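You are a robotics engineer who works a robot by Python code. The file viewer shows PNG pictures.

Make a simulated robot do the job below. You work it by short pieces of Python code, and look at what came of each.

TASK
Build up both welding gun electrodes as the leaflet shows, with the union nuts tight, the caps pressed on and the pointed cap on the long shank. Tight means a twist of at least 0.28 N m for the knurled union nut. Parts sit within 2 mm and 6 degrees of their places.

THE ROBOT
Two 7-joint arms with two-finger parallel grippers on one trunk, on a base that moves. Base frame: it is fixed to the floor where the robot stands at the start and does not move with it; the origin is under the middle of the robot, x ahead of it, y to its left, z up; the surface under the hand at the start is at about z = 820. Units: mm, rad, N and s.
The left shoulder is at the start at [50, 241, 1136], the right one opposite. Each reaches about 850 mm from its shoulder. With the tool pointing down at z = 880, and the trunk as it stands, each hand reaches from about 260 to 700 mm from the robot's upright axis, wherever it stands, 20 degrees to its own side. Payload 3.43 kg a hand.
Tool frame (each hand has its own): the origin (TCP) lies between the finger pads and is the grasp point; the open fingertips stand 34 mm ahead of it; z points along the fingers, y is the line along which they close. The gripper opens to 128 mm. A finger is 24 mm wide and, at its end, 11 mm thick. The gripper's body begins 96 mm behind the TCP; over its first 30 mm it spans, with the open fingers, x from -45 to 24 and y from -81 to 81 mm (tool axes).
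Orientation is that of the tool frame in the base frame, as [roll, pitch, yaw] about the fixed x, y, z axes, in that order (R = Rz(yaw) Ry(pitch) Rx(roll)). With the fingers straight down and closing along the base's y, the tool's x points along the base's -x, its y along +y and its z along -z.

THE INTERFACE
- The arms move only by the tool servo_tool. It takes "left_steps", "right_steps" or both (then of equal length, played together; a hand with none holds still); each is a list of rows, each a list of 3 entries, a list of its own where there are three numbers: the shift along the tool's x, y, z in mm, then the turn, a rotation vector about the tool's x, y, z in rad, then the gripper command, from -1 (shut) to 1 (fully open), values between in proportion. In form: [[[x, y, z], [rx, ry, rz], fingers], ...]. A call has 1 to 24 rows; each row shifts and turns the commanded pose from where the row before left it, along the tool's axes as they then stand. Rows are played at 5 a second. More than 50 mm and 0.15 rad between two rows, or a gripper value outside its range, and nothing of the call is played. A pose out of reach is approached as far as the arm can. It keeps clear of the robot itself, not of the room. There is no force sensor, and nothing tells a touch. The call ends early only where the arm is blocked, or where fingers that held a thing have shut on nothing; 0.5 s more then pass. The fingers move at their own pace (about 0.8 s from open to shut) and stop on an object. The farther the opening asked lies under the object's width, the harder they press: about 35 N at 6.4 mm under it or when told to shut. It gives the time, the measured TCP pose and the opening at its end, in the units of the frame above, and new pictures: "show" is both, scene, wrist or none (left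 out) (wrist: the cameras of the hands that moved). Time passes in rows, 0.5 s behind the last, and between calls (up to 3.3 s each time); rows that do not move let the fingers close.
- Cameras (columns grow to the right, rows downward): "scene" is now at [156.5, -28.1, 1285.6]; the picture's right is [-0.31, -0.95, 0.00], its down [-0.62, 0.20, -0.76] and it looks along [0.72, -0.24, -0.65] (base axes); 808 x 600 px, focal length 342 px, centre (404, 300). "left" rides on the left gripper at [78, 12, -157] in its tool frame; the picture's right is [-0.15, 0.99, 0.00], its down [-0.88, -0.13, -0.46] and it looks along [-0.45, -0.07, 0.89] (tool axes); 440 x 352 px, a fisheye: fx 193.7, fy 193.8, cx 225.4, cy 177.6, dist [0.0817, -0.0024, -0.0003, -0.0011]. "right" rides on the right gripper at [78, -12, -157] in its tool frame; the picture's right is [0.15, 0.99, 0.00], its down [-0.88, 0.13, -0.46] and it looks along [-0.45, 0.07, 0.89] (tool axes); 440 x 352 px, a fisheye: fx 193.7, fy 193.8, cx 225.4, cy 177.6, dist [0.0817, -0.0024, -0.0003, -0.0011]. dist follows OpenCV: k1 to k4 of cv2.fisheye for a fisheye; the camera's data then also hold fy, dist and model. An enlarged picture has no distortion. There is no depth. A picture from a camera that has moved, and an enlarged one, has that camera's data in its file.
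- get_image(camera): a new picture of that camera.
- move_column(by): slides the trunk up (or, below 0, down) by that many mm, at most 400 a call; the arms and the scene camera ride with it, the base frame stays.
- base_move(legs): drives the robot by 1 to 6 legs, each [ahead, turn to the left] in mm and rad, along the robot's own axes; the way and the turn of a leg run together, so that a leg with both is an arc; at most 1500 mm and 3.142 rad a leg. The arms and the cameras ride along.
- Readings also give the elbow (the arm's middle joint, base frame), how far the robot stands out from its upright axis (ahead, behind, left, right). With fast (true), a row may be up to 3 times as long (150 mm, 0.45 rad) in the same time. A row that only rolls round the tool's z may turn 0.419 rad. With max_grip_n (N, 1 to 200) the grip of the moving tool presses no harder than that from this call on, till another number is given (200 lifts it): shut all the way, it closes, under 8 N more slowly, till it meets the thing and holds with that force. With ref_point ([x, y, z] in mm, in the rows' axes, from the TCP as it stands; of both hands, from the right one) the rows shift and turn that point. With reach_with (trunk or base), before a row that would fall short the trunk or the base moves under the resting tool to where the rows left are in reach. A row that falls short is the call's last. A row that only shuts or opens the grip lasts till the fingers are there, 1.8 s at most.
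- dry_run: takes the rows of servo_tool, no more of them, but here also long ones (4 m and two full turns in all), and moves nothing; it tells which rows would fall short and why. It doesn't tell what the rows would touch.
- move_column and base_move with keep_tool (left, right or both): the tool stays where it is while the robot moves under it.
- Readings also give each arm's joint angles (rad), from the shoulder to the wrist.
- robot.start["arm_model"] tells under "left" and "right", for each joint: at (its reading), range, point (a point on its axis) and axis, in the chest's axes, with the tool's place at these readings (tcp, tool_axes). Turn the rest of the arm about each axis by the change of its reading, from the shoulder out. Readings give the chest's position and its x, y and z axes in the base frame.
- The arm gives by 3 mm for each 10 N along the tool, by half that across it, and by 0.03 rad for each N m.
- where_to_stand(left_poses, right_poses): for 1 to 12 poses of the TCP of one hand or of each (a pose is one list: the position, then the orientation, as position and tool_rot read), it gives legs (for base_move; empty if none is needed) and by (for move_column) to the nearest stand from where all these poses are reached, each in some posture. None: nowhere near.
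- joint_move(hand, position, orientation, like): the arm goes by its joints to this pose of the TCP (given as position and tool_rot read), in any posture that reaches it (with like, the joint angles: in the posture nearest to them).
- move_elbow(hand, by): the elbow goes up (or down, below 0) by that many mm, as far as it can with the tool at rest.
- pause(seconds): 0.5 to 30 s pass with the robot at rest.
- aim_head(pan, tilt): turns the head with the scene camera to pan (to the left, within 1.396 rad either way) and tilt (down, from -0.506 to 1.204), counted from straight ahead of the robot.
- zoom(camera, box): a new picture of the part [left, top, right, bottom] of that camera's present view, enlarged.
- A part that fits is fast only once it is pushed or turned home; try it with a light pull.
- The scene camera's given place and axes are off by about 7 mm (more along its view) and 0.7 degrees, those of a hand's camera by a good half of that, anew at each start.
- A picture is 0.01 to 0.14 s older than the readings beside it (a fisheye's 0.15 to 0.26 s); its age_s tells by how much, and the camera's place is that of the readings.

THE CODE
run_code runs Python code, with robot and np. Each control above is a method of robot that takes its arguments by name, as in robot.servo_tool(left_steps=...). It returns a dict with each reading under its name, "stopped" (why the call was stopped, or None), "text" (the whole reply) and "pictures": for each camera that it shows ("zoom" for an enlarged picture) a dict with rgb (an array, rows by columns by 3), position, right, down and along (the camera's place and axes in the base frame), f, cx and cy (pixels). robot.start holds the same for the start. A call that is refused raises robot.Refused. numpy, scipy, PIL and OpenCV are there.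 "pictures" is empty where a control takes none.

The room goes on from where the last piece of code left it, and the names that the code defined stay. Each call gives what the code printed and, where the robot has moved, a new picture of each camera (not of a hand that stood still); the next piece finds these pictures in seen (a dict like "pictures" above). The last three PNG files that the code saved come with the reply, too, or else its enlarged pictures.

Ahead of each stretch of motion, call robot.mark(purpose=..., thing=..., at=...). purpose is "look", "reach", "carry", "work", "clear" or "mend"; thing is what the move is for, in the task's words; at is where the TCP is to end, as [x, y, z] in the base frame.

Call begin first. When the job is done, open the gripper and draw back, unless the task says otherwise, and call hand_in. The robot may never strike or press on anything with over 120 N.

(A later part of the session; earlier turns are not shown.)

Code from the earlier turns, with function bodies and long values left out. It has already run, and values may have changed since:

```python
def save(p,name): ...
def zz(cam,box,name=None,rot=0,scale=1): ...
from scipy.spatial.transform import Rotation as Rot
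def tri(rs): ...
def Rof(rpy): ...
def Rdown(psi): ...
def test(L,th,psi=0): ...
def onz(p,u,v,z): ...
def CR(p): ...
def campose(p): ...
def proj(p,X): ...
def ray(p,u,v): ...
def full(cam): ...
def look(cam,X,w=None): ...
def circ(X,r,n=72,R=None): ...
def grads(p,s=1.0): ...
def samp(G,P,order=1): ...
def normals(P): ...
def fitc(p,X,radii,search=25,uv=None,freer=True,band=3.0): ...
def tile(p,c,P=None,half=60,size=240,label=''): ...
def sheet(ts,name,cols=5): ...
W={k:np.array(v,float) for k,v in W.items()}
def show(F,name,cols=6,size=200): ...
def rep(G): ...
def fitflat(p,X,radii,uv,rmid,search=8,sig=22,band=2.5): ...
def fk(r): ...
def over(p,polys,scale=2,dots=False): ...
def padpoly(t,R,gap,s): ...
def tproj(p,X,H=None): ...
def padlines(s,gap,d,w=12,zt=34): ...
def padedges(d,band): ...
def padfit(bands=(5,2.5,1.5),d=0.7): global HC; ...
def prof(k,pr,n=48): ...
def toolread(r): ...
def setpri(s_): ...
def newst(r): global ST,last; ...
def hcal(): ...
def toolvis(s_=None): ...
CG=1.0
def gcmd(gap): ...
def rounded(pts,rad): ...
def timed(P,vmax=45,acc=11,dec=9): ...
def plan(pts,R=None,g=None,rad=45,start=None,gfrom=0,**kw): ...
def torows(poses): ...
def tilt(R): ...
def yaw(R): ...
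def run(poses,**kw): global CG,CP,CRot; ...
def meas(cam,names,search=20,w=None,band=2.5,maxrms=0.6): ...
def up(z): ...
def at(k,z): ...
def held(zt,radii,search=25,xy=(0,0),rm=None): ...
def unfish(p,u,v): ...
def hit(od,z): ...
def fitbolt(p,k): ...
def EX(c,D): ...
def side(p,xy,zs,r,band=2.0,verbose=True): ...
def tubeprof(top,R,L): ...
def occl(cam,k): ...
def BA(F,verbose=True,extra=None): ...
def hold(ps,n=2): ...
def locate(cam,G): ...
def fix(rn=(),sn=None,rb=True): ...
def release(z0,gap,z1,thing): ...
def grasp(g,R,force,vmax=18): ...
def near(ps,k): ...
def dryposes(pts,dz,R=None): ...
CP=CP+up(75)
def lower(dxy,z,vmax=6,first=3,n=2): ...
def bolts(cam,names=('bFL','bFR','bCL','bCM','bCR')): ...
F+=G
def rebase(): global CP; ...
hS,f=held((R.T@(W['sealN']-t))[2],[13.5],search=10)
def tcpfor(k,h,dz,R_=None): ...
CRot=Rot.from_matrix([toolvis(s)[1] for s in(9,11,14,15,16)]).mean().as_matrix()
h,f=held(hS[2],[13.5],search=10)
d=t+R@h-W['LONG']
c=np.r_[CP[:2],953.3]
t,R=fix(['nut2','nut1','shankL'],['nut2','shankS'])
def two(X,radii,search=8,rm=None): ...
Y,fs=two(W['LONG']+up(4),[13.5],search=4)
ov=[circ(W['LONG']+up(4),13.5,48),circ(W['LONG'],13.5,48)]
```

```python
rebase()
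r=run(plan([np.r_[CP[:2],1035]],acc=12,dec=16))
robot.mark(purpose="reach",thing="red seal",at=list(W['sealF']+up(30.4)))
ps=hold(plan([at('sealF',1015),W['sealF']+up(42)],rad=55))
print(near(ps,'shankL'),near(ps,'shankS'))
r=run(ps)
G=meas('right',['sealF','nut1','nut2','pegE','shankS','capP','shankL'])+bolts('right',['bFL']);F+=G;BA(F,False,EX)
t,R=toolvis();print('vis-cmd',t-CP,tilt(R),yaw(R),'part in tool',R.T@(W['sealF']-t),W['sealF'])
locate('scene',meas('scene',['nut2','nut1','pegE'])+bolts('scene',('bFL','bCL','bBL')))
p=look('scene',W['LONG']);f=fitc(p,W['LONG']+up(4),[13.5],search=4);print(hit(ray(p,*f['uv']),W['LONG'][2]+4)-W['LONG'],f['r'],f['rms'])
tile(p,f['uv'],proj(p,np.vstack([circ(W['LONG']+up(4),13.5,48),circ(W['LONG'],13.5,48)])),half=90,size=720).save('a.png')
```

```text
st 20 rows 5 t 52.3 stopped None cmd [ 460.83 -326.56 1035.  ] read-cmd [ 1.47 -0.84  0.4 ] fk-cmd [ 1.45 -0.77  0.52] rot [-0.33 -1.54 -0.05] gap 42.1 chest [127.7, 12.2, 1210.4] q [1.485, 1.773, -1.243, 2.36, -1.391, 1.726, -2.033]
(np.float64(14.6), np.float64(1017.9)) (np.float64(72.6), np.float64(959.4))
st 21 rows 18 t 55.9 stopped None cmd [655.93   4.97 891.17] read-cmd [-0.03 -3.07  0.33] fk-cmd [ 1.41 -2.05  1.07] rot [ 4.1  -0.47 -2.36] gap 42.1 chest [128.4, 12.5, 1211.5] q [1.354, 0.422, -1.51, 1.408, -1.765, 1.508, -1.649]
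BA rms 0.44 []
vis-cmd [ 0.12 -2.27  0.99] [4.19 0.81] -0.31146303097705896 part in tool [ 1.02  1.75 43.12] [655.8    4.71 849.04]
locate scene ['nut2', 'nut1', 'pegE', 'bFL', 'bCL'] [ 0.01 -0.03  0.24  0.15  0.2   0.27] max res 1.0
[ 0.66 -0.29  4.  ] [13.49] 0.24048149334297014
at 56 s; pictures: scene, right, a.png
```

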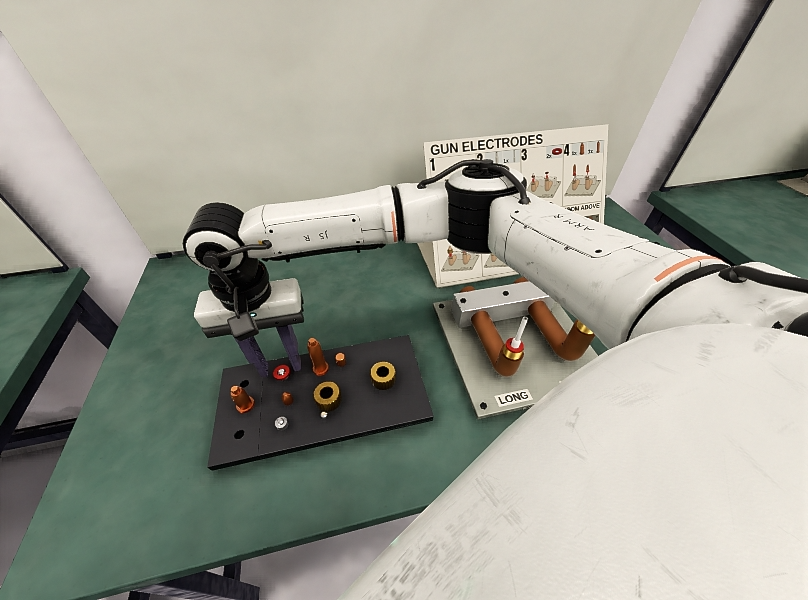

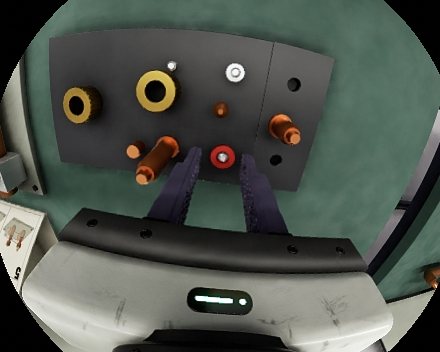

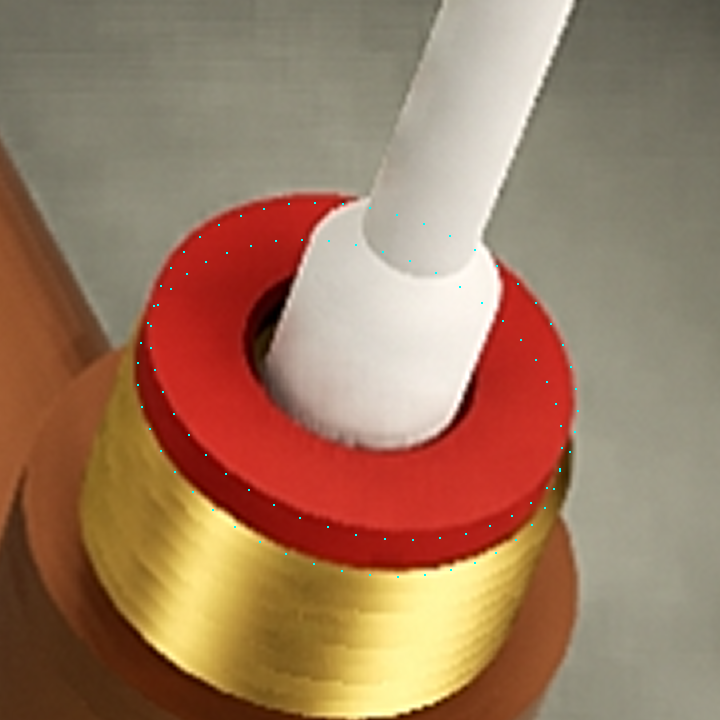

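```python
rebase()
r=grasp(W['sealF']-R@[0,0,30.4],CRot,14,vmax=10)
t,R=fix(['nut1','nut2','pegE','capP','shankS','shankL'],rb=False)
hS,f=held((R.T@(W['sealF']-t))[2],[13.5],search=10)
over(f['p'],[circ(t+R@hS,13.5)],1.5,True).save('c.png')
assert 25<r['right_finger_gap']<27.5 and hS[2]<31.5
rebase()
e=tcpfor('SHORT',hS,37.3+11)
robot.mark(purpose="carry",thing="red seal",at=list(tcpfor('SHORT',hS,4.5)))
ps=hold(plan([np.r_[CP[:2],1020],e+up(38),e],rad=[60,30]));print(len(ps),near(ps,'LONG'),near(ps,'shankL'))
r=run(ps)
t,R=fix(['nut2','nut1'],['nut2','shankS'])
h,f=held(hS[2],[13.5],search=10);d=t+R@h-W['SHORT'];print('seal-SHORT',d)
ov=[circ(t+R@h,13.5),circ(t+R@(h+up(4)),13.5),circ(W['SHORT']+up(37.3),3.5,24),circ(W['SHORT'],13.3)]
over(f['p'],ov,2,True).save('a.png');over(look('scene',W['SHORT']+up(30)),ov,1.5,True).save('b.png')
```

```text
st 22 rows 5 t 58.3 stopped None cmd [655.68   4.69 879.44] read-cmd [ 1.02 -0.29  0.36] fk-cmd [ 2.25  0.37 -0.78] rot [ 1.73  0.94 -3.04] gap 26.1 chest [128.4, 12.5, 1211.5] q [1.335, 0.407, -1.522, 1.382, -1.778, 1.487, -1.655]
locate right ['nut1', 'nut2', 'pegE', 'capP', 'shankS', 'shankL'] [-0.13  0.95 -1.17 -0.31 -1.25  0.58] max res 1.3
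tcp [656.78   5.35 878.73] vis-cmd [ 1.11  0.66 -0.71] tilt [ 4.51 -1.01] yaw -0.3128
held [ 0.78  0.02 29.69] uv [220.74 218.18] r [13.54] rms 0.24 0.9583333333333334
21 (np.float64(21.0), np.float64(1054.6)) (np.float64(10.5), np.float64(1025.6))
st 23 rows 21 t 62.6 stopped None cmd [ 426.89 -442.   1027.24] read-cmd [-1.09  0.1  -1.74] fk-cmd [-1.25  0.4  -1.67] rot [ 1.96  0.25 -2.22] gap 26.1 chest [128.4, 12.5, 1211.1] q [1.445, 2.128, -1.312, 2.22, -1.428, 1.648, -2.529]
locate right ['nut2', 'nut1', 'bFL', 'bFR', 'bCL'] [-0.78  0.01  0.37 -0.89  0.86  0.34] max res 0.9
locate scene ['nut2', 'shankS', 'bFL', 'bCL', 'bCM'] [ 0.2   0.22  0.03 -0.18  0.37 -0.  ] max res 0.9
tcp [ 424.89 -442.01 1025.82] vis-cmd [-2.   -0.01 -1.42] tilt [ 3.09 -1.35] yaw -0.3122
held [ 0.77  0.03 29.69] uv [220.77 218.27] r [13.51] rms 0.29 0.9305555555555556
seal-SHORT [-2.02 -0.01 46.88]
at 63 s; pictures: scene, right, c.png, a.png, b.png
```

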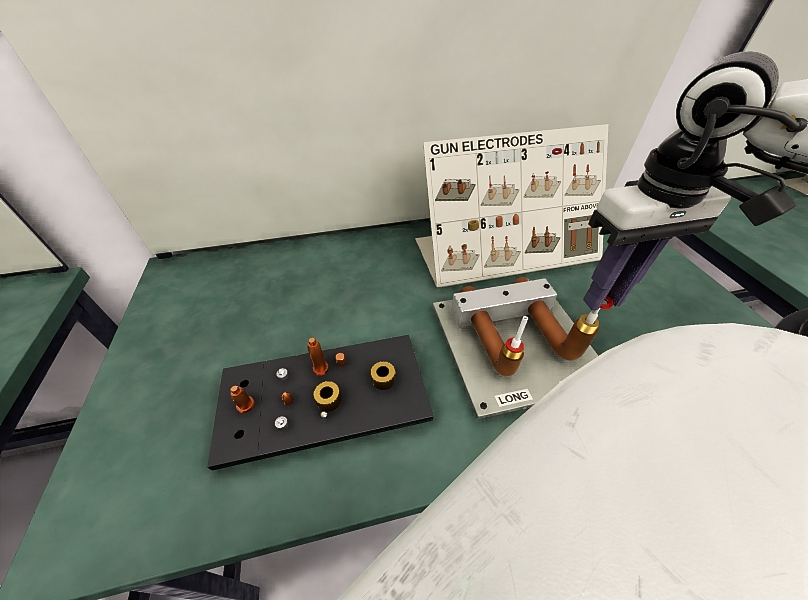

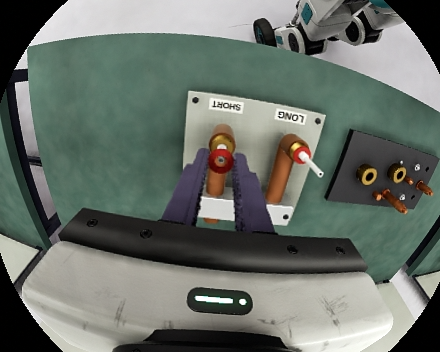

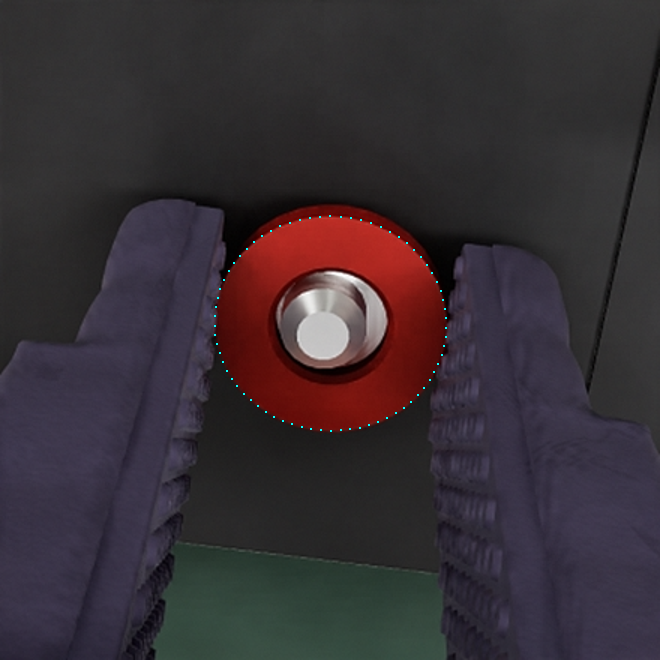

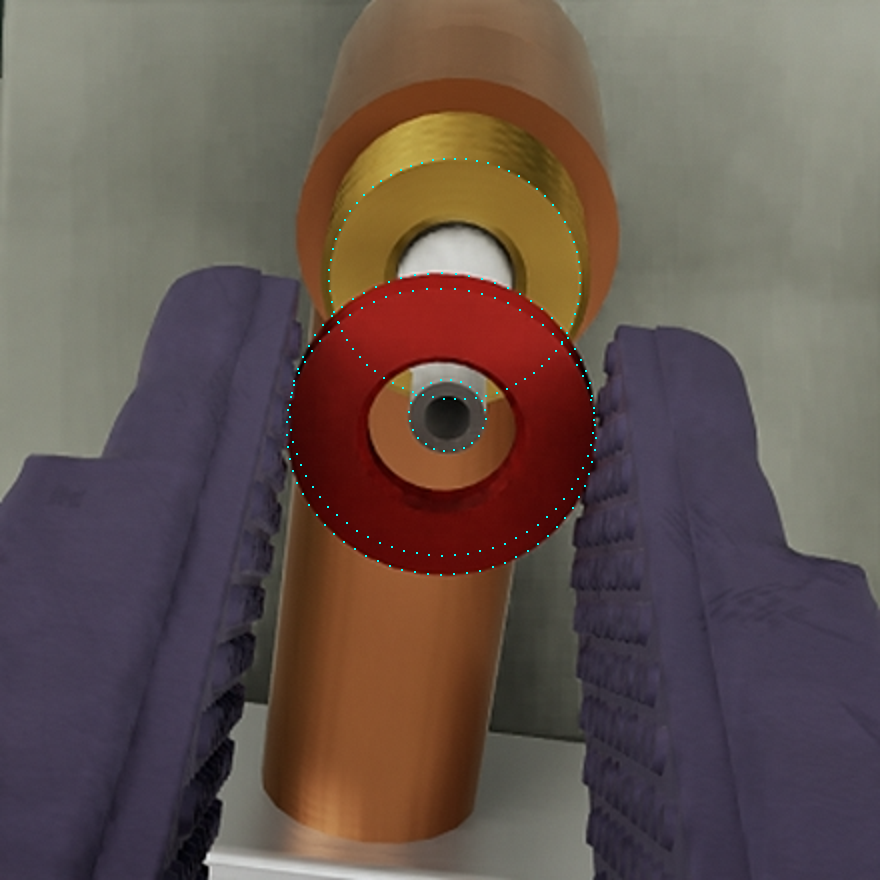

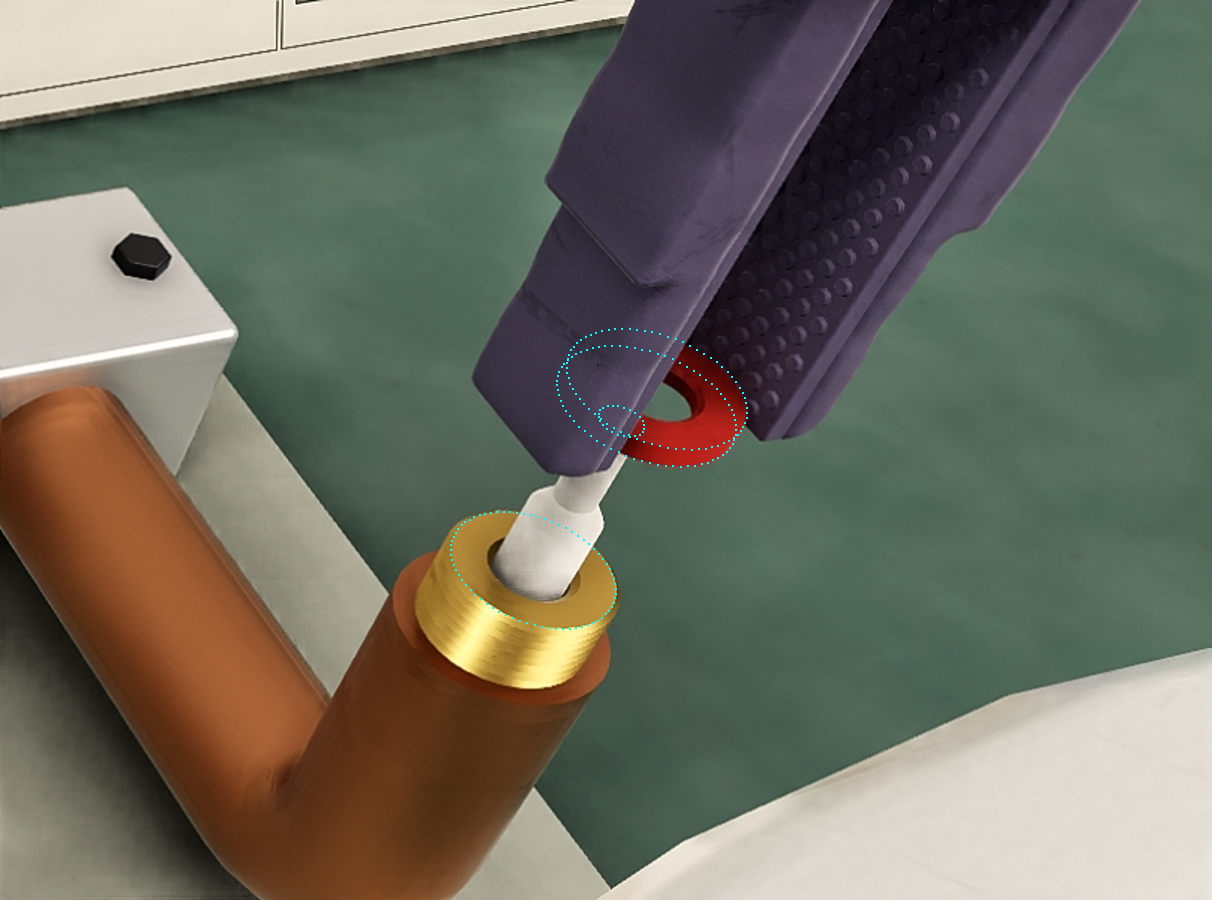

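```python
rebase()
r=lower(-0.75*d[:2],CP[2]-d[2]+24,vmax=9,first=3)
t,R=fix(['nut2','nut1'])
h,f=held(hS[2],[13.5],search=6);d=t+R@h-W['SHORT'];print('seal-SHORT',d)
assert np.linalg.norm(d[:2])<1.5 and np.linalg.norm(h-hS)<0.4
rebase()
r=lower(-0.9*d[:2],CP[2]-d[2]+4.0,vmax=5,first=2.5)
t,R=fix(['nut2','nut1'],['nut2','shankS'])
h,f=held(hS[2],[13.5],search=6);d=t+R@h-W['SHORT'];print('seal-SHORT',d)
ov=[circ(W['SHORT']+up(4),13.5),circ(W['SHORT']+up(37.3),3.5,24)]
over(f['p'],ov,2,True).save('a.png');over(look('scene',W['SHORT']+up(20)),ov,1.5,True).save('b.png')
```

```text
st 24 rows 9 t 64.5 stopped None cmd [ 426.41 -441.99 1002.93] read-cmd [-0.01  0.69  0.17] fk-cmd [0.9  1.6  0.29] rot [ 2.01 -0.6  -1.61] gap 26.1 chest [128.4, 12.5, 1211.1] q [1.424, 2.129, -1.382, 2.231, -1.473, 1.569, -2.527]
locate right ['nut2', 'nut1', 'bFL', 'bFR', 'bCL'] [ 0.19  0.28 -0.01 -0.62  0.5  -0.84] max res 1.1
tcp [ 426.5  -441.18 1003.06] vis-cmd [0.08 0.81 0.13] tilt [ 4.3  -1.04] yaw -0.3128
held [ 0.76  0.02 29.69] uv [220.76 218.3 ] r [13.51] rms 0.32 0.9305555555555556
seal-SHORT [-0.38  0.82 24.13]
st 25 rows 9 t 66.4 stopped None cmd [ 426.84 -441.92  982.93] read-cmd [0.36 1.52 1.17] fk-cmd [1.25 1.86 0.75] rot [ 2.53  0.67 -1.92] gap 26.1 chest [128.4, 12.6, 1211.1] q [1.403, 2.124, -1.442, 2.232, -1.511, 1.503, -2.524]
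locate right ['nut2', 'nut1', 'bFL', 'bFR', 'bCL'] [ 0.42 -0.2   0.28 -2.13  0.61  0.07] max res 1.6
locate scene ['nut2', 'shankS', 'bFL', 'bCL', 'bCM', 'bBL'] [ 0.2   0.18  0.01 -0.15  0.23  0.05] max res 0.7
tcp [ 427.52 -440.93  984.37] vis-cmd [0.68 0.99 1.44] tilt [ 2.92 -2.02] yaw -0.3122
held [ 0.76  0.01 29.69] uv [220.67 218.3 ] r [13.52] rms 0.38 0.9027777777777778
seal-SHORT [0.6  1.03 5.44]
at 66 s; pictures: scene, right, a.png, b.png
```

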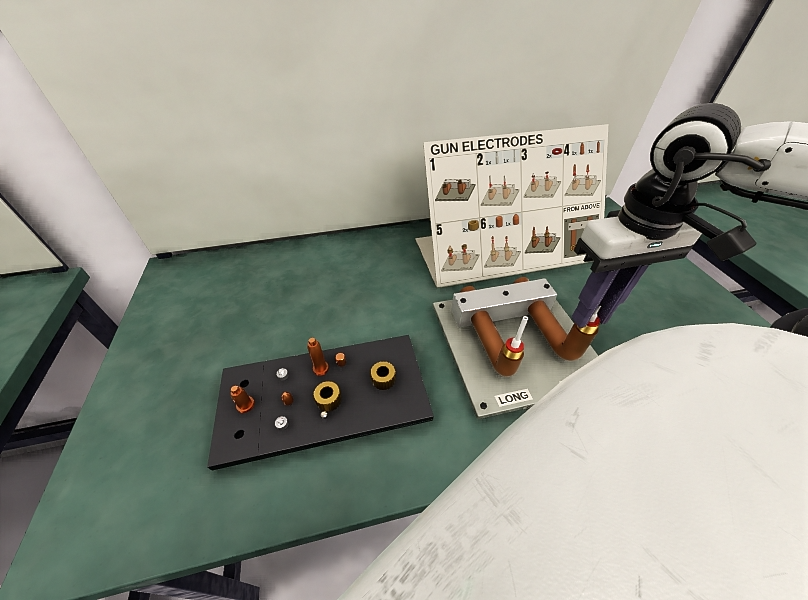

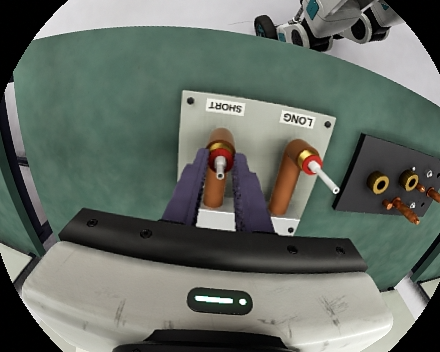

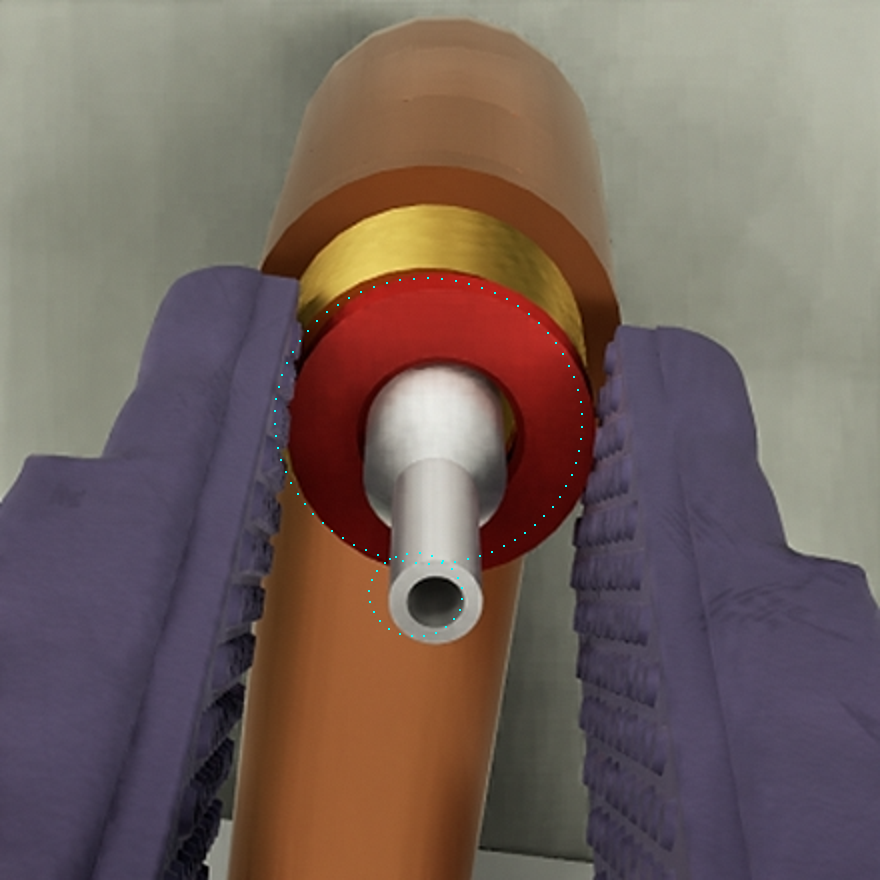

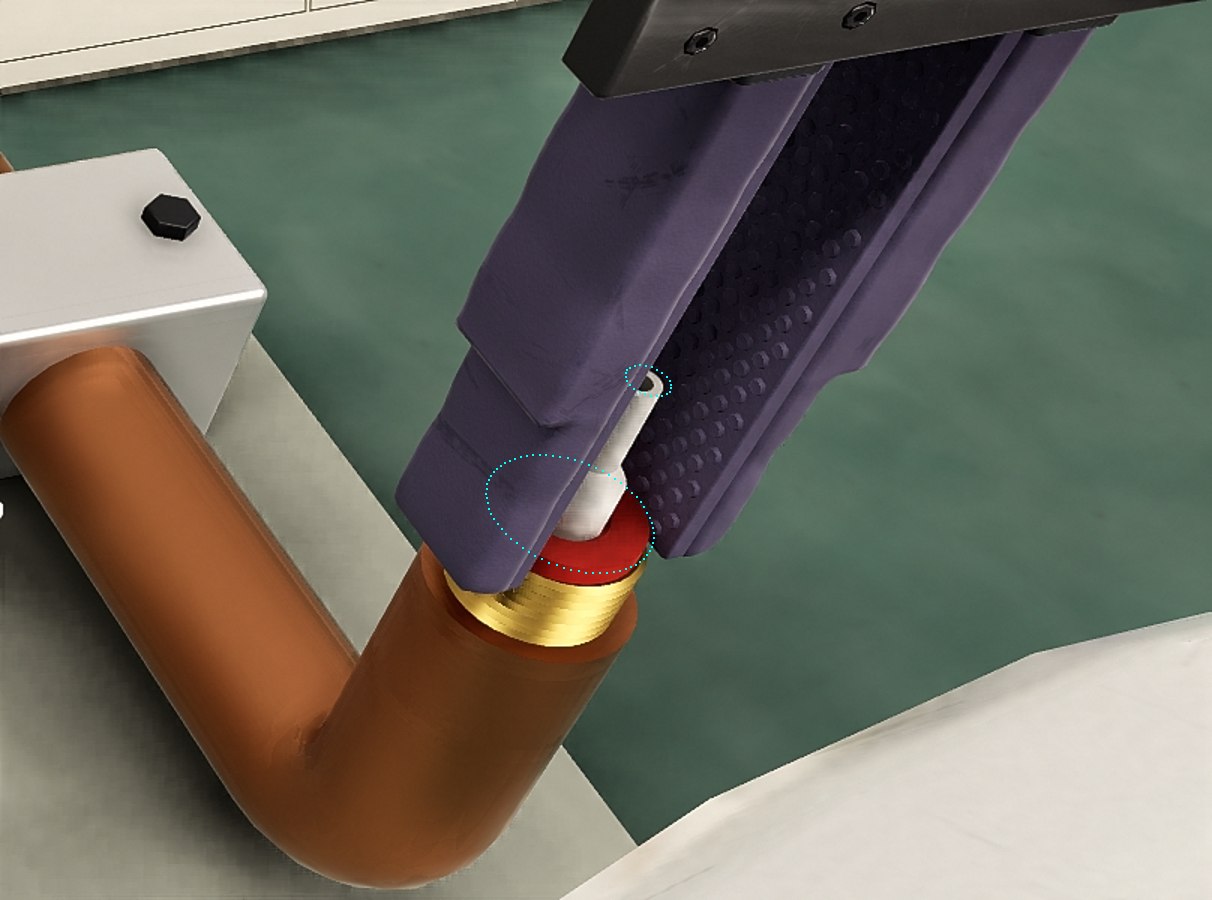

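```python
robot.mark(purpose="clear",thing="red seal",at=[float(CP[0]),float(CP[1]),1040.])
c=np.r_[CP[:2]+[-0.5,-0.6],984.3]
r=run([(c,CRot,CG),(c,CRot,CG),(c,CRot,gcmd(42)),(c,CRot,gcmd(42))])
t,R=fix(['nut2','nut1'],['nut2','shankS'])
Y,fs=two(W['SHORT']+up(4),[13.5],search=7)
ov=[circ(W['SHORT']+up(4),13.5,48),circ(W['SHORT'],13.5,48),circ(W['SHORT']+up(37.3),3.5,24)]
sheet([tile(f['p'],f['uv'],proj(f['p'],np.vstack(ov)),half=130,size=720) for f in fs],'a.png')
Y,fs=two(W['SHORT']+up(37.3),[3.55,2.1],search=12)
Y,fs=two(W['LONG']+up(67.3),[3.55,2.1],search=12)
```

```text
st 26 rows 4 t 67.7 stopped None cmd [ 426.34 -442.52  984.3 ] read-cmd [0.86 1.22 2.3 ] fk-cmd [0.85 1.16 1.76] rot [ 2.46  0.39 -2.28] gap 42.4 chest [128.4, 12.5, 1211.1] q [1.405, 2.129, -1.435, 2.231, -1.506, 1.51, -2.529]
locate right ['nut2', 'nut1', 'bFL', 'bFR', 'bCR'] [-0.25 -0.38 -0.3  -1.12  0.72 -0.53] max res 1.3
locate scene ['nut2', 'shankS', 'bFL', 'bCL', 'bCM'] [ 0.17  0.21  0.02 -0.21  0.31 -0.04] max res 0.8
tcp [ 426.83 -441.9   986.26] vis-cmd [0.49 0.62 1.96] tilt [ 3.1  -1.09] yaw -0.3132
two: off [0.47 0.35 0.07] miss [0.02 0.02] [(array([13.49]), np.float64(0.22), np.float64(0.89)), (array([13.46]), np.float64(0.3), np.float64(0.61))]
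two: off [ 0.14 -0.11 -0.16] miss [0.01 0.01] [(array([3.53, 2.13]), np.float64(0.08), np.float64(1.0)), (array([3.55, 2.08]), np.float64(0.13), np.float64(0.97))]
two: off [ 0.06 -0.13 -0.17] miss [0.03 0.03] [(array([3.56, 2.12]), np.float64(0.16), np.float64(0.99)), (array([3.6 , 2.08]), np.float64(0.15), np.float64(0.98))]
at 68 s; pictures: scene, right, a.png
```

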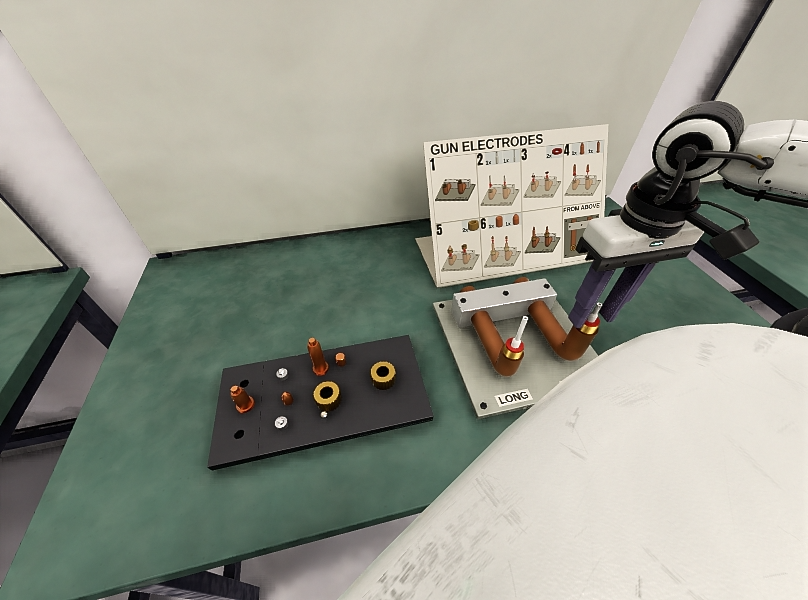

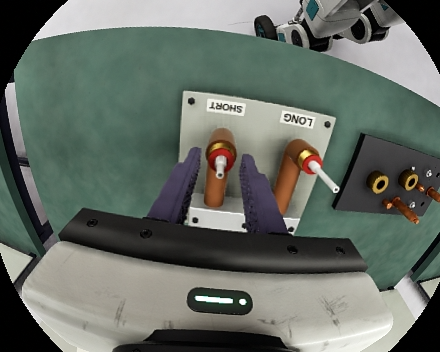

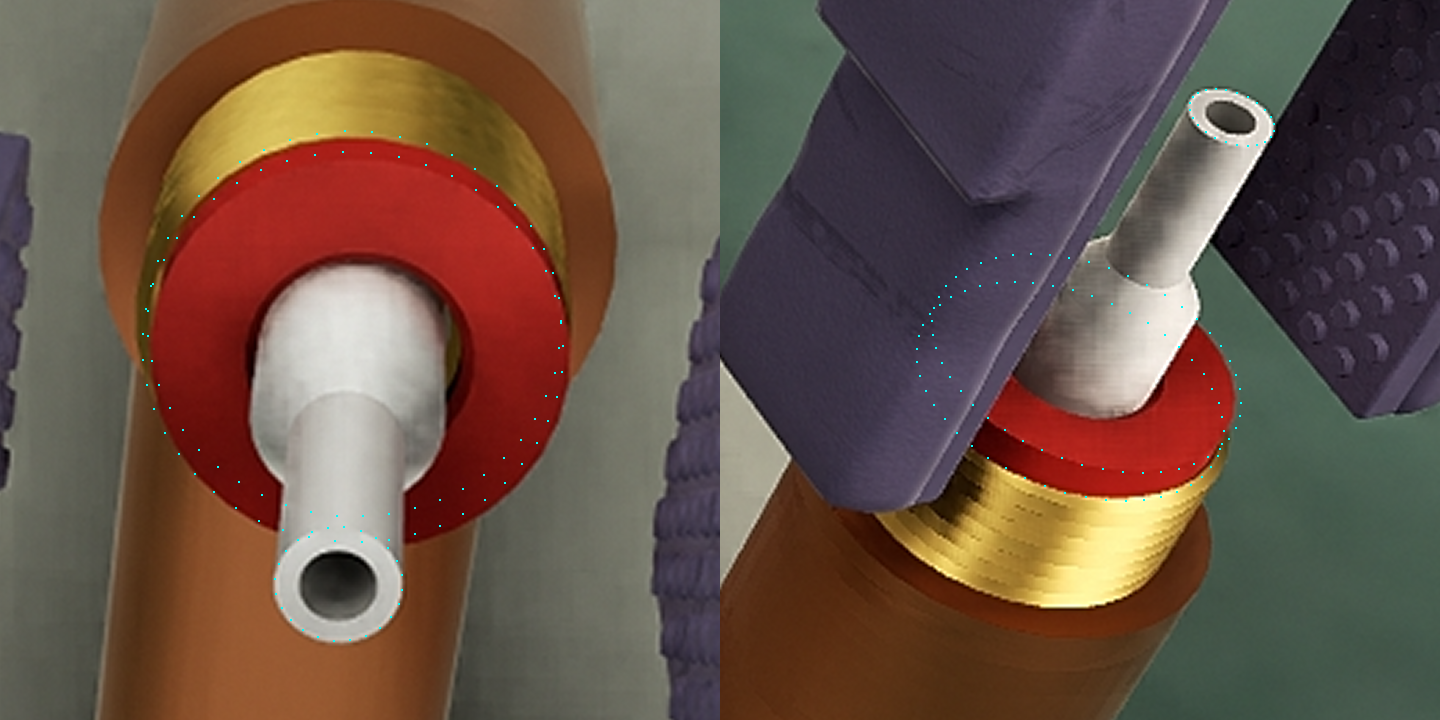

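```python
rebase()
r=run(plan([np.r_[CP[:2],1042]],acc=12,dec=16))
robot.mark(purpose="reach",thing="long shank",at=list(W['shankL']+up(-16)))
ps=hold(plan([at('shankL',1030),W['shankL']+up(0)],rad=70));print(near(ps,'LONG'))
r=run(ps)
G=meas('right',['nut1','nut2','pegE','shankS','capP','shankL'])+bolts('right',['bFL']);F+=G;BA(F,False,EX)
t,R=toolvis();print('vis-cmd',t-CP,tilt(R),yaw(R),'part in tool',R.T@(W['shankL']-t),W['shankL'])
assert np.linalg.norm((R.T@(W['shankL']-t))[:2])<6
rebase()
def soft(g):
    """the arm overshoots a sideways correction by about 0.7 mm"""
    d=g[:2]-CP[:2];n=np.linalg.norm(d);return np.r_[CP[:2]+d*(1-min(0.25,0.7/max(n,1e-6))),g[2]]
r=grasp(soft(W['shankL']-R@[0,0,-16]),CRot,25,vmax=10)
t,R=fix(['nut1','nut2','pegE','capP','shankS'],rb=False)
hK,f=held((R.T@(W['shankL']-t))[2],[4.63],search=12);print(R.T@(W['shankL']-t))
over(f['p'],[circ(t+R@hK,4.63)],2,True).save('a.png')
```

```text
st 27 rows 4 t 68.9 stopped None cmd [ 426.83 -441.9  1042.  ] read-cmd [ 1.47 -0.3   1.1 ] fk-cmd [0.62 0.01 0.83] rot [ 2.82 -1.51 -2.13] gap 42.4 chest [128.3, 12.5, 1212.0] q [1.45, 2.114, -1.255, 2.203, -1.396, 1.7, -2.525]
(np.float64(23.7), np.float64(1038.7))
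st 28 rows 19 t 72.8 stopped None cmd [636.33 -57.18 918.55] read-cmd [ 0.37 -0.02  0.35] fk-cmd [ 2.75 -0.79 -0.31] rot [ 1.7  -0.14 -1.92] gap 42.4 chest [128.4, 12.5, 1211.3] q [1.356, 0.63, -1.454, 1.635, -1.749, 1.571, -1.641]
BA rms 0.44 []
vis-cmd [ 1.47 -0.79 -0.12] [ 4.11 -1.06] -0.3129291924974429 part in tool [ 1.82  0.43 -0.26] [636.2  -57.   918.69]
st 29 rows 6 t 75.5 stopped None cmd [636.65 -57.26 902.69] read-cmd [ 0.55 -0.54 -0.99] fk-cmd [ 1.9  -0.38  0.04] rot [ 2.19 -0.44 -2.58] gap 20.6 chest [128.4, 12.5, 1211.3] q [1.33, 0.627, -1.466, 1.627, -1.772, 1.543, -1.642]
locate right ['nut1', 'nut2', 'pegE', 'capP', 'shankS'] [-0.36  0.64  0.56 -1.66  1.58  0.57] max res 2.3
tcp [636.6  -57.37 902.17] vis-cmd [-0.05 -0.11 -0.52] tilt [ 3.06 -1.9 ] yaw -0.3124
held [  0.47   0.   -16.52] uv [218.67 217.42] r [4.61] rms 0.06 1.0
[  0.44   0.22 -16.52]
at 76 s; pictures: scene, right, a.png
```

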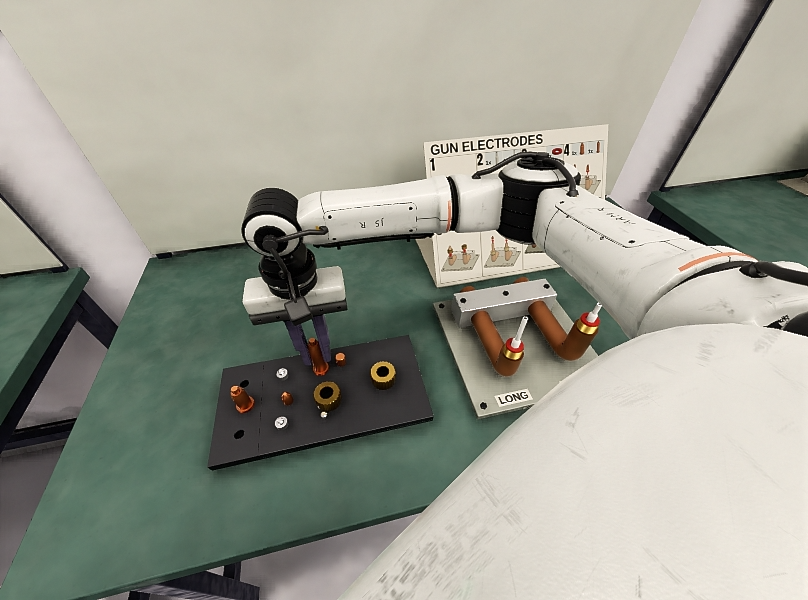

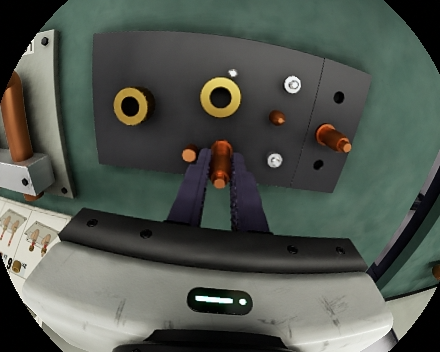

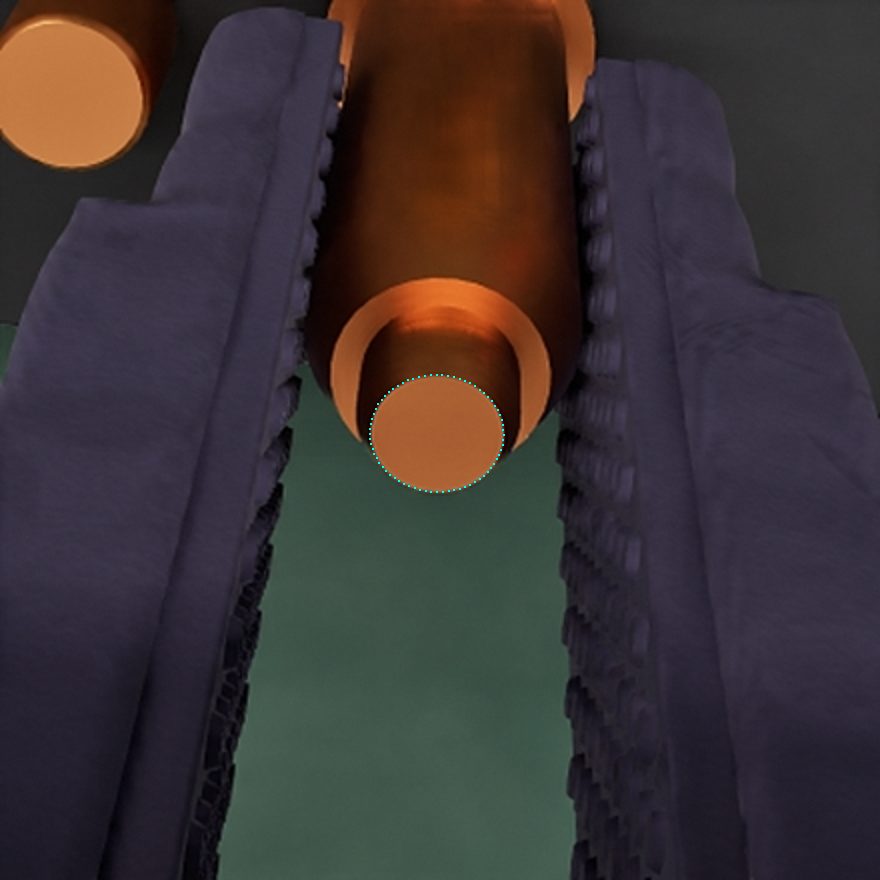

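```python
fK=hK+R.T@up(-84);rebase()
e=tcpfor('LONG',fK,67.3+7)
robot.mark(purpose="carry",thing="long shank",at=list(tcpfor('LONG',fK,4)))
ps=hold(plan([np.r_[CP[:2],1030],e+up(24),e],rad=[80,25]))
dr=robot.dry_run(right_steps=torows(ps))['text'];print(len(ps),dr);assert dr.startswith('every')
r=run(ps)
def shankcheck(k,L,lm=('nut2','nut1'),sn=('nut2','pegE')):
    t,R=fix(lm,sn)
    h,f=held(hK[2],[4.63],search=8);foot=t+R@fK;d=foot-W[k];print('foot-'+k,d)
    pr=look('right',foot+up(12));psn=look('scene',foot+up(0))
    n2,b=side(psn,foot,np.arange(foot[2]+16,foot[2]+27,3),10.6,band=1.3)
    ov=[circ(foot,13.5),circ(foot+up(5),13.5),circ(W[k]+up(4),13.5)]
    over(pr,ov,2,True).save('a.png');c=proj(psn,foot)[0];tile(psn,c,proj(psn,np.vstack(ov)),half=160,size=900).save('b.png')
    return d
d=shankcheck('LONG',84)
```

```text
17 every row is in reach
st 30 rows 17 t 79.3 stopped None cmd [ 462.77 -327.23 1061.07] read-cmd [-1.17  0.43 -0.27] fk-cmd [0.02 1.68 0.19] rot [ 2.96  0.19 -1.73] gap 20.6 chest [128.5, 12.4, 1211.3] q [1.503, 1.745, -1.159, 2.335, -1.321, 1.806, -2.014]
locate right ['nut2', 'nut1', 'bFL', 'bFR', 'bCR'] [-0.88  1.15  0.69 -0.86  0.33  0.12] max res 1.7
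locate scene ['nut2', 'pegE', 'bFL', 'bCL'] [ 0.1   0.13  0.11 -0.02  0.26  0.09] max res 1.0
tcp [ 460.67 -325.77 1061.48] vis-cmd [-2.1   1.45  0.41] tilt [ 3.67 -0.32] yaw -0.312
held [  0.45   0.   -16.52] uv [218.65 217.55] r [4.61] rms 0.18 0.9444444444444444
foot-LONG [-2.06  1.56 74.71]
scene n [0.86 0.52] z [1010. 1013. 1016. 1019.] 
  off [0.96 0.81 0.83 0.17] 
  r   [10.74 10.59 10.59  9.91]
at 79 s; pictures: scene, right, a.png, b.png
```

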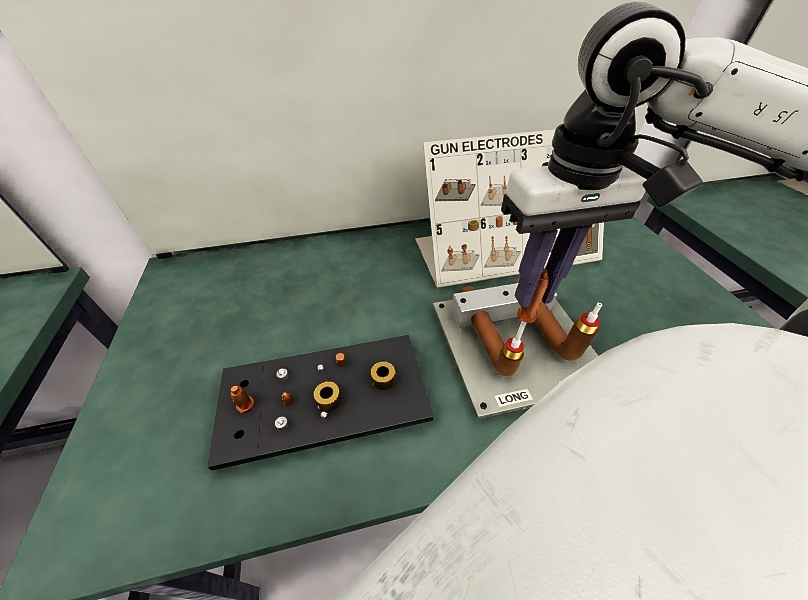

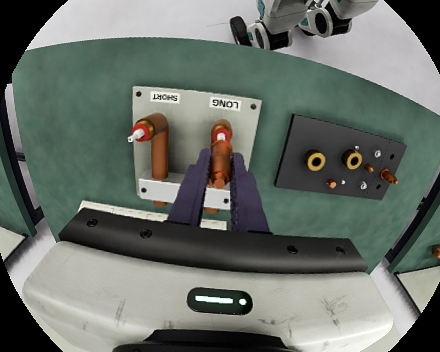

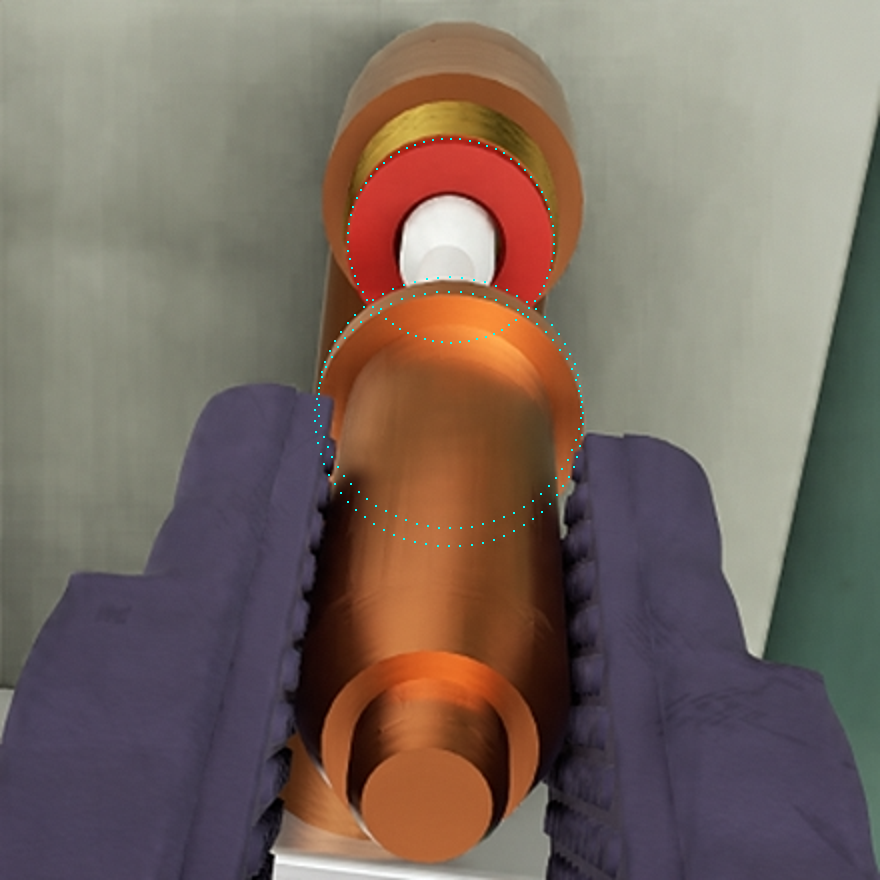

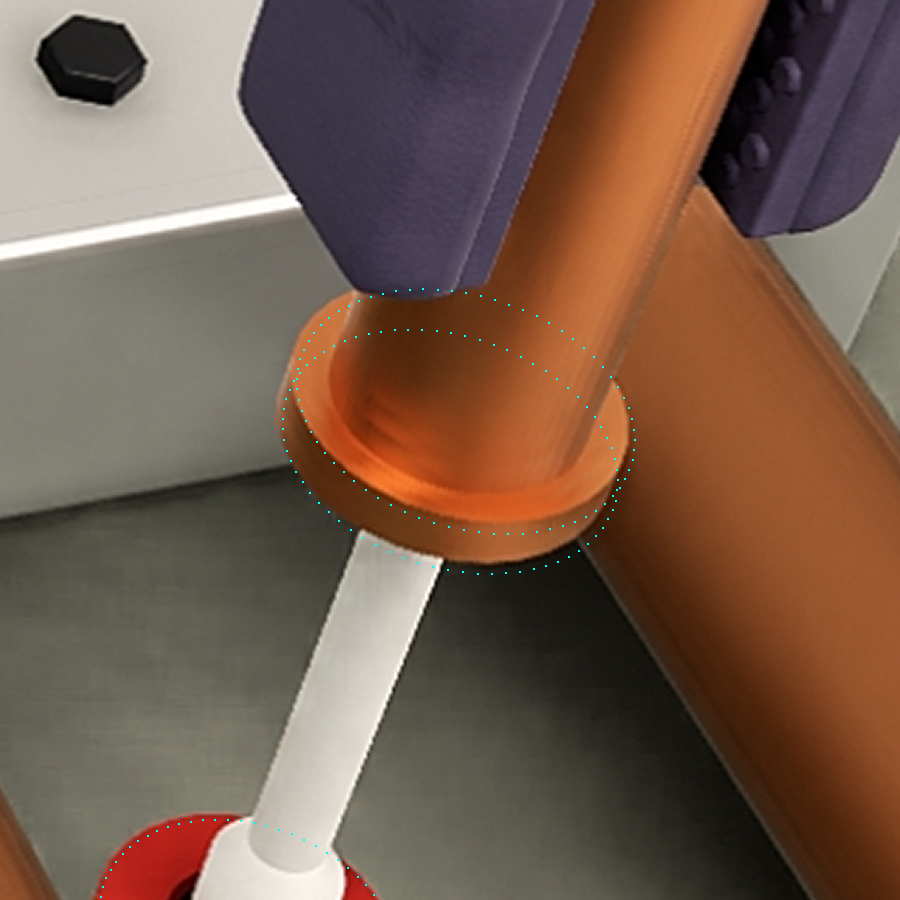

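```python
rebase()
r=lower([1.3,-1.1],CP[2]-d[2]+21,vmax=12,first=4,n=3)
d=shankcheck('LONG',84)
```

```text
st 31 rows 13 t 82.0 stopped None cmd [ 461.97 -326.87 1007.77] read-cmd [ 0.83 -0.43 -1.77] fk-cmd [ 1.73  0.45 -1.27] rot [ 2.54  0.42 -2.32] gap 20.6 chest [128.5, 12.4, 1211.4] q [1.452, 1.785, -1.337, 2.374, -1.471, 1.632, -2.04]
locate right ['nut2', 'nut1', 'bFL', 'bFR', 'bCR'] [-0.03  0.82  0.37 -1.22  0.18  0.5 ] max res 1.8
locate scene ['nut2', 'pegE', 'bFL', 'bCL'] [0.13 0.08 0.17 0.07 0.16 0.14] max res 0.8
tcp [ 462.75 -326.64 1006.38] vis-cmd [ 0.77  0.24 -1.39] tilt [ 3.6  -1.11] yaw -0.3122
held [  0.43   0.01 -16.52] uv [218.66 217.64] r [4.61] rms 0.23 0.9583333333333334
foot-LONG [ 0.01  0.64 19.61]
scene n [0.85 0.52] z [954.9 957.9 960.9 963.9] 
  off [ 0.07 -0.48 -0.45 -0.43] 
  r   [10.59 10.02 10.01 10.07]
at 82 s; pictures: scene, right, a.png, b.png
```

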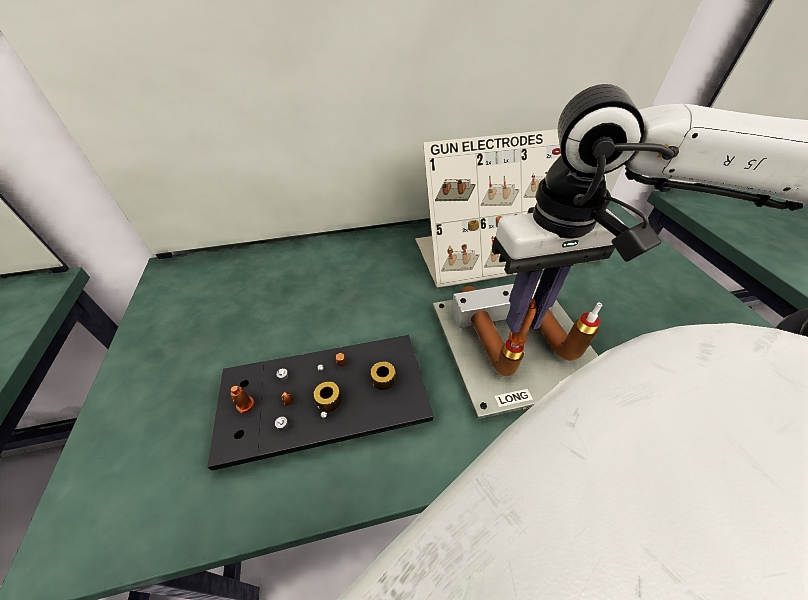

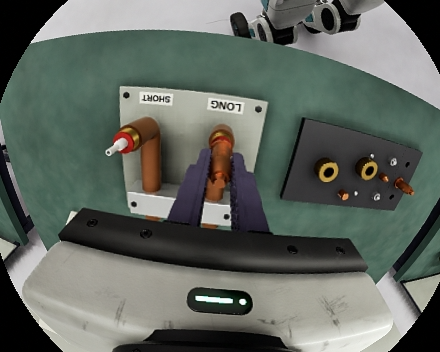

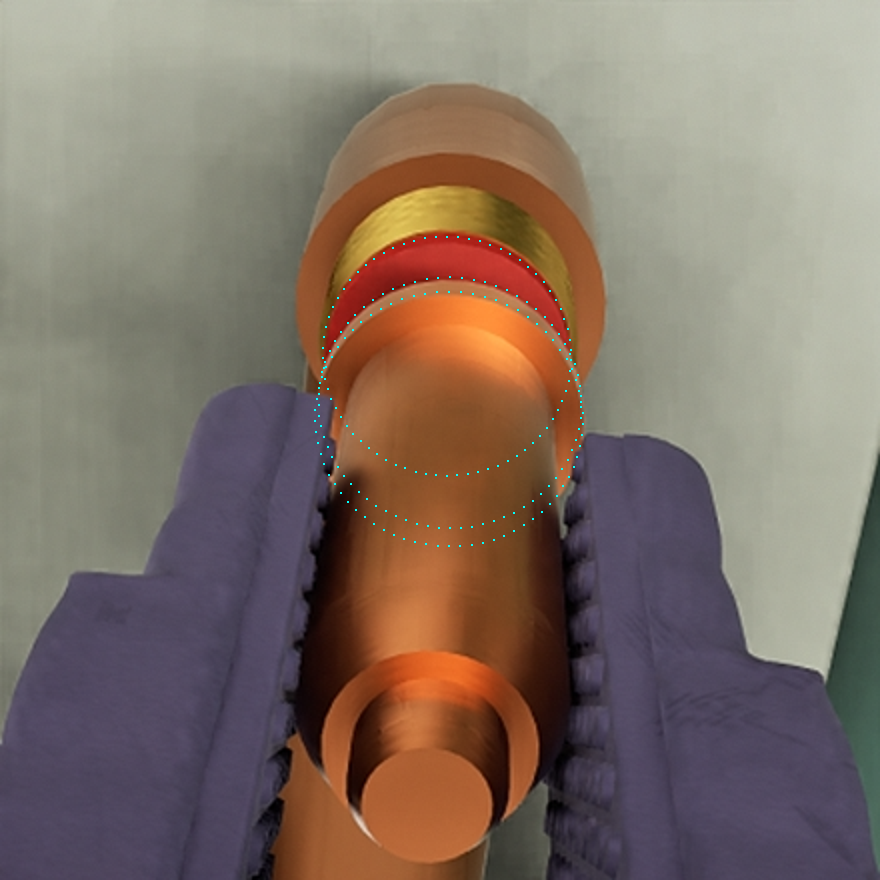

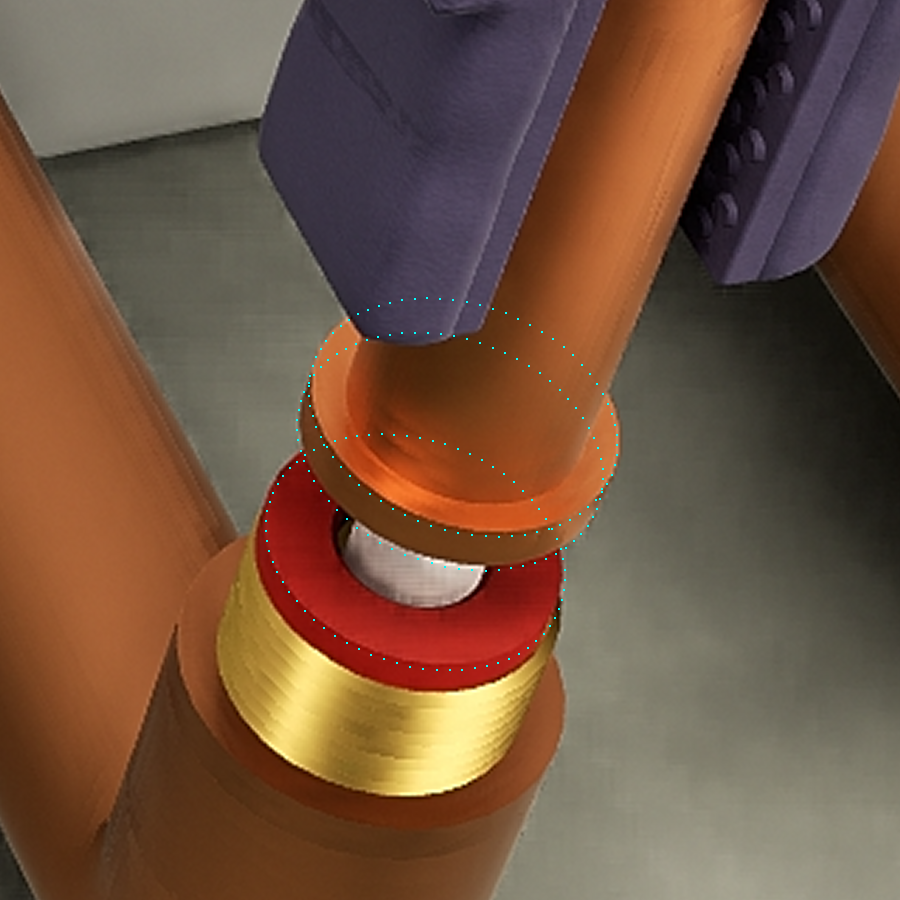

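```python
rebase()
r=lower([-0.15,-0.5],CP[2]-d[2]+1.0,vmax=5,first=2)
d=shankcheck('LONG',84)
```

```text
st 32 rows 8 t 83.7 stopped None cmd [ 462.6  -327.14  987.77] read-cmd [ 0.4  -0.76  1.93] fk-cmd [ 1.26 -0.12  2.6 ] rot [ 2.38 -0.15 -2.03] gap 20.6 chest [128.2, 12.7, 1211.4] q [1.417, 1.792, -1.374, 2.377, -1.517, 1.576, -2.047]
locate right ['nut2', 'nut1', 'bFL', 'bFR', 'bCR'] [ 0.39  0.35  0.92 -1.32  1.24 -0.12] max res 0.9
locate scene ['nut2', 'pegE', 'bFL', 'bCL'] [0.05 0.05 0.11 0.08 0.16 0.21] max res 0.8
tcp [ 463.2  -327.77  990.55] vis-cmd [ 0.6  -0.63  2.78] tilt [ 3.11 -1.37] yaw -0.3125
held [  0.43   0.   -16.52] uv [218.62 217.67] r [4.62] rms 0.23 0.9305555555555556
foot-LONG [ 0.43 -0.51  3.78]
scene n [0.85 0.52] z [939.07 942.07 945.07 948.07] 
  off [-0.17 -0.56 -0.47 -0.41] 
  r   [10.35  9.94 10.07 10.07]
at 84 s; pictures: scene, right, a.png, b.png
```

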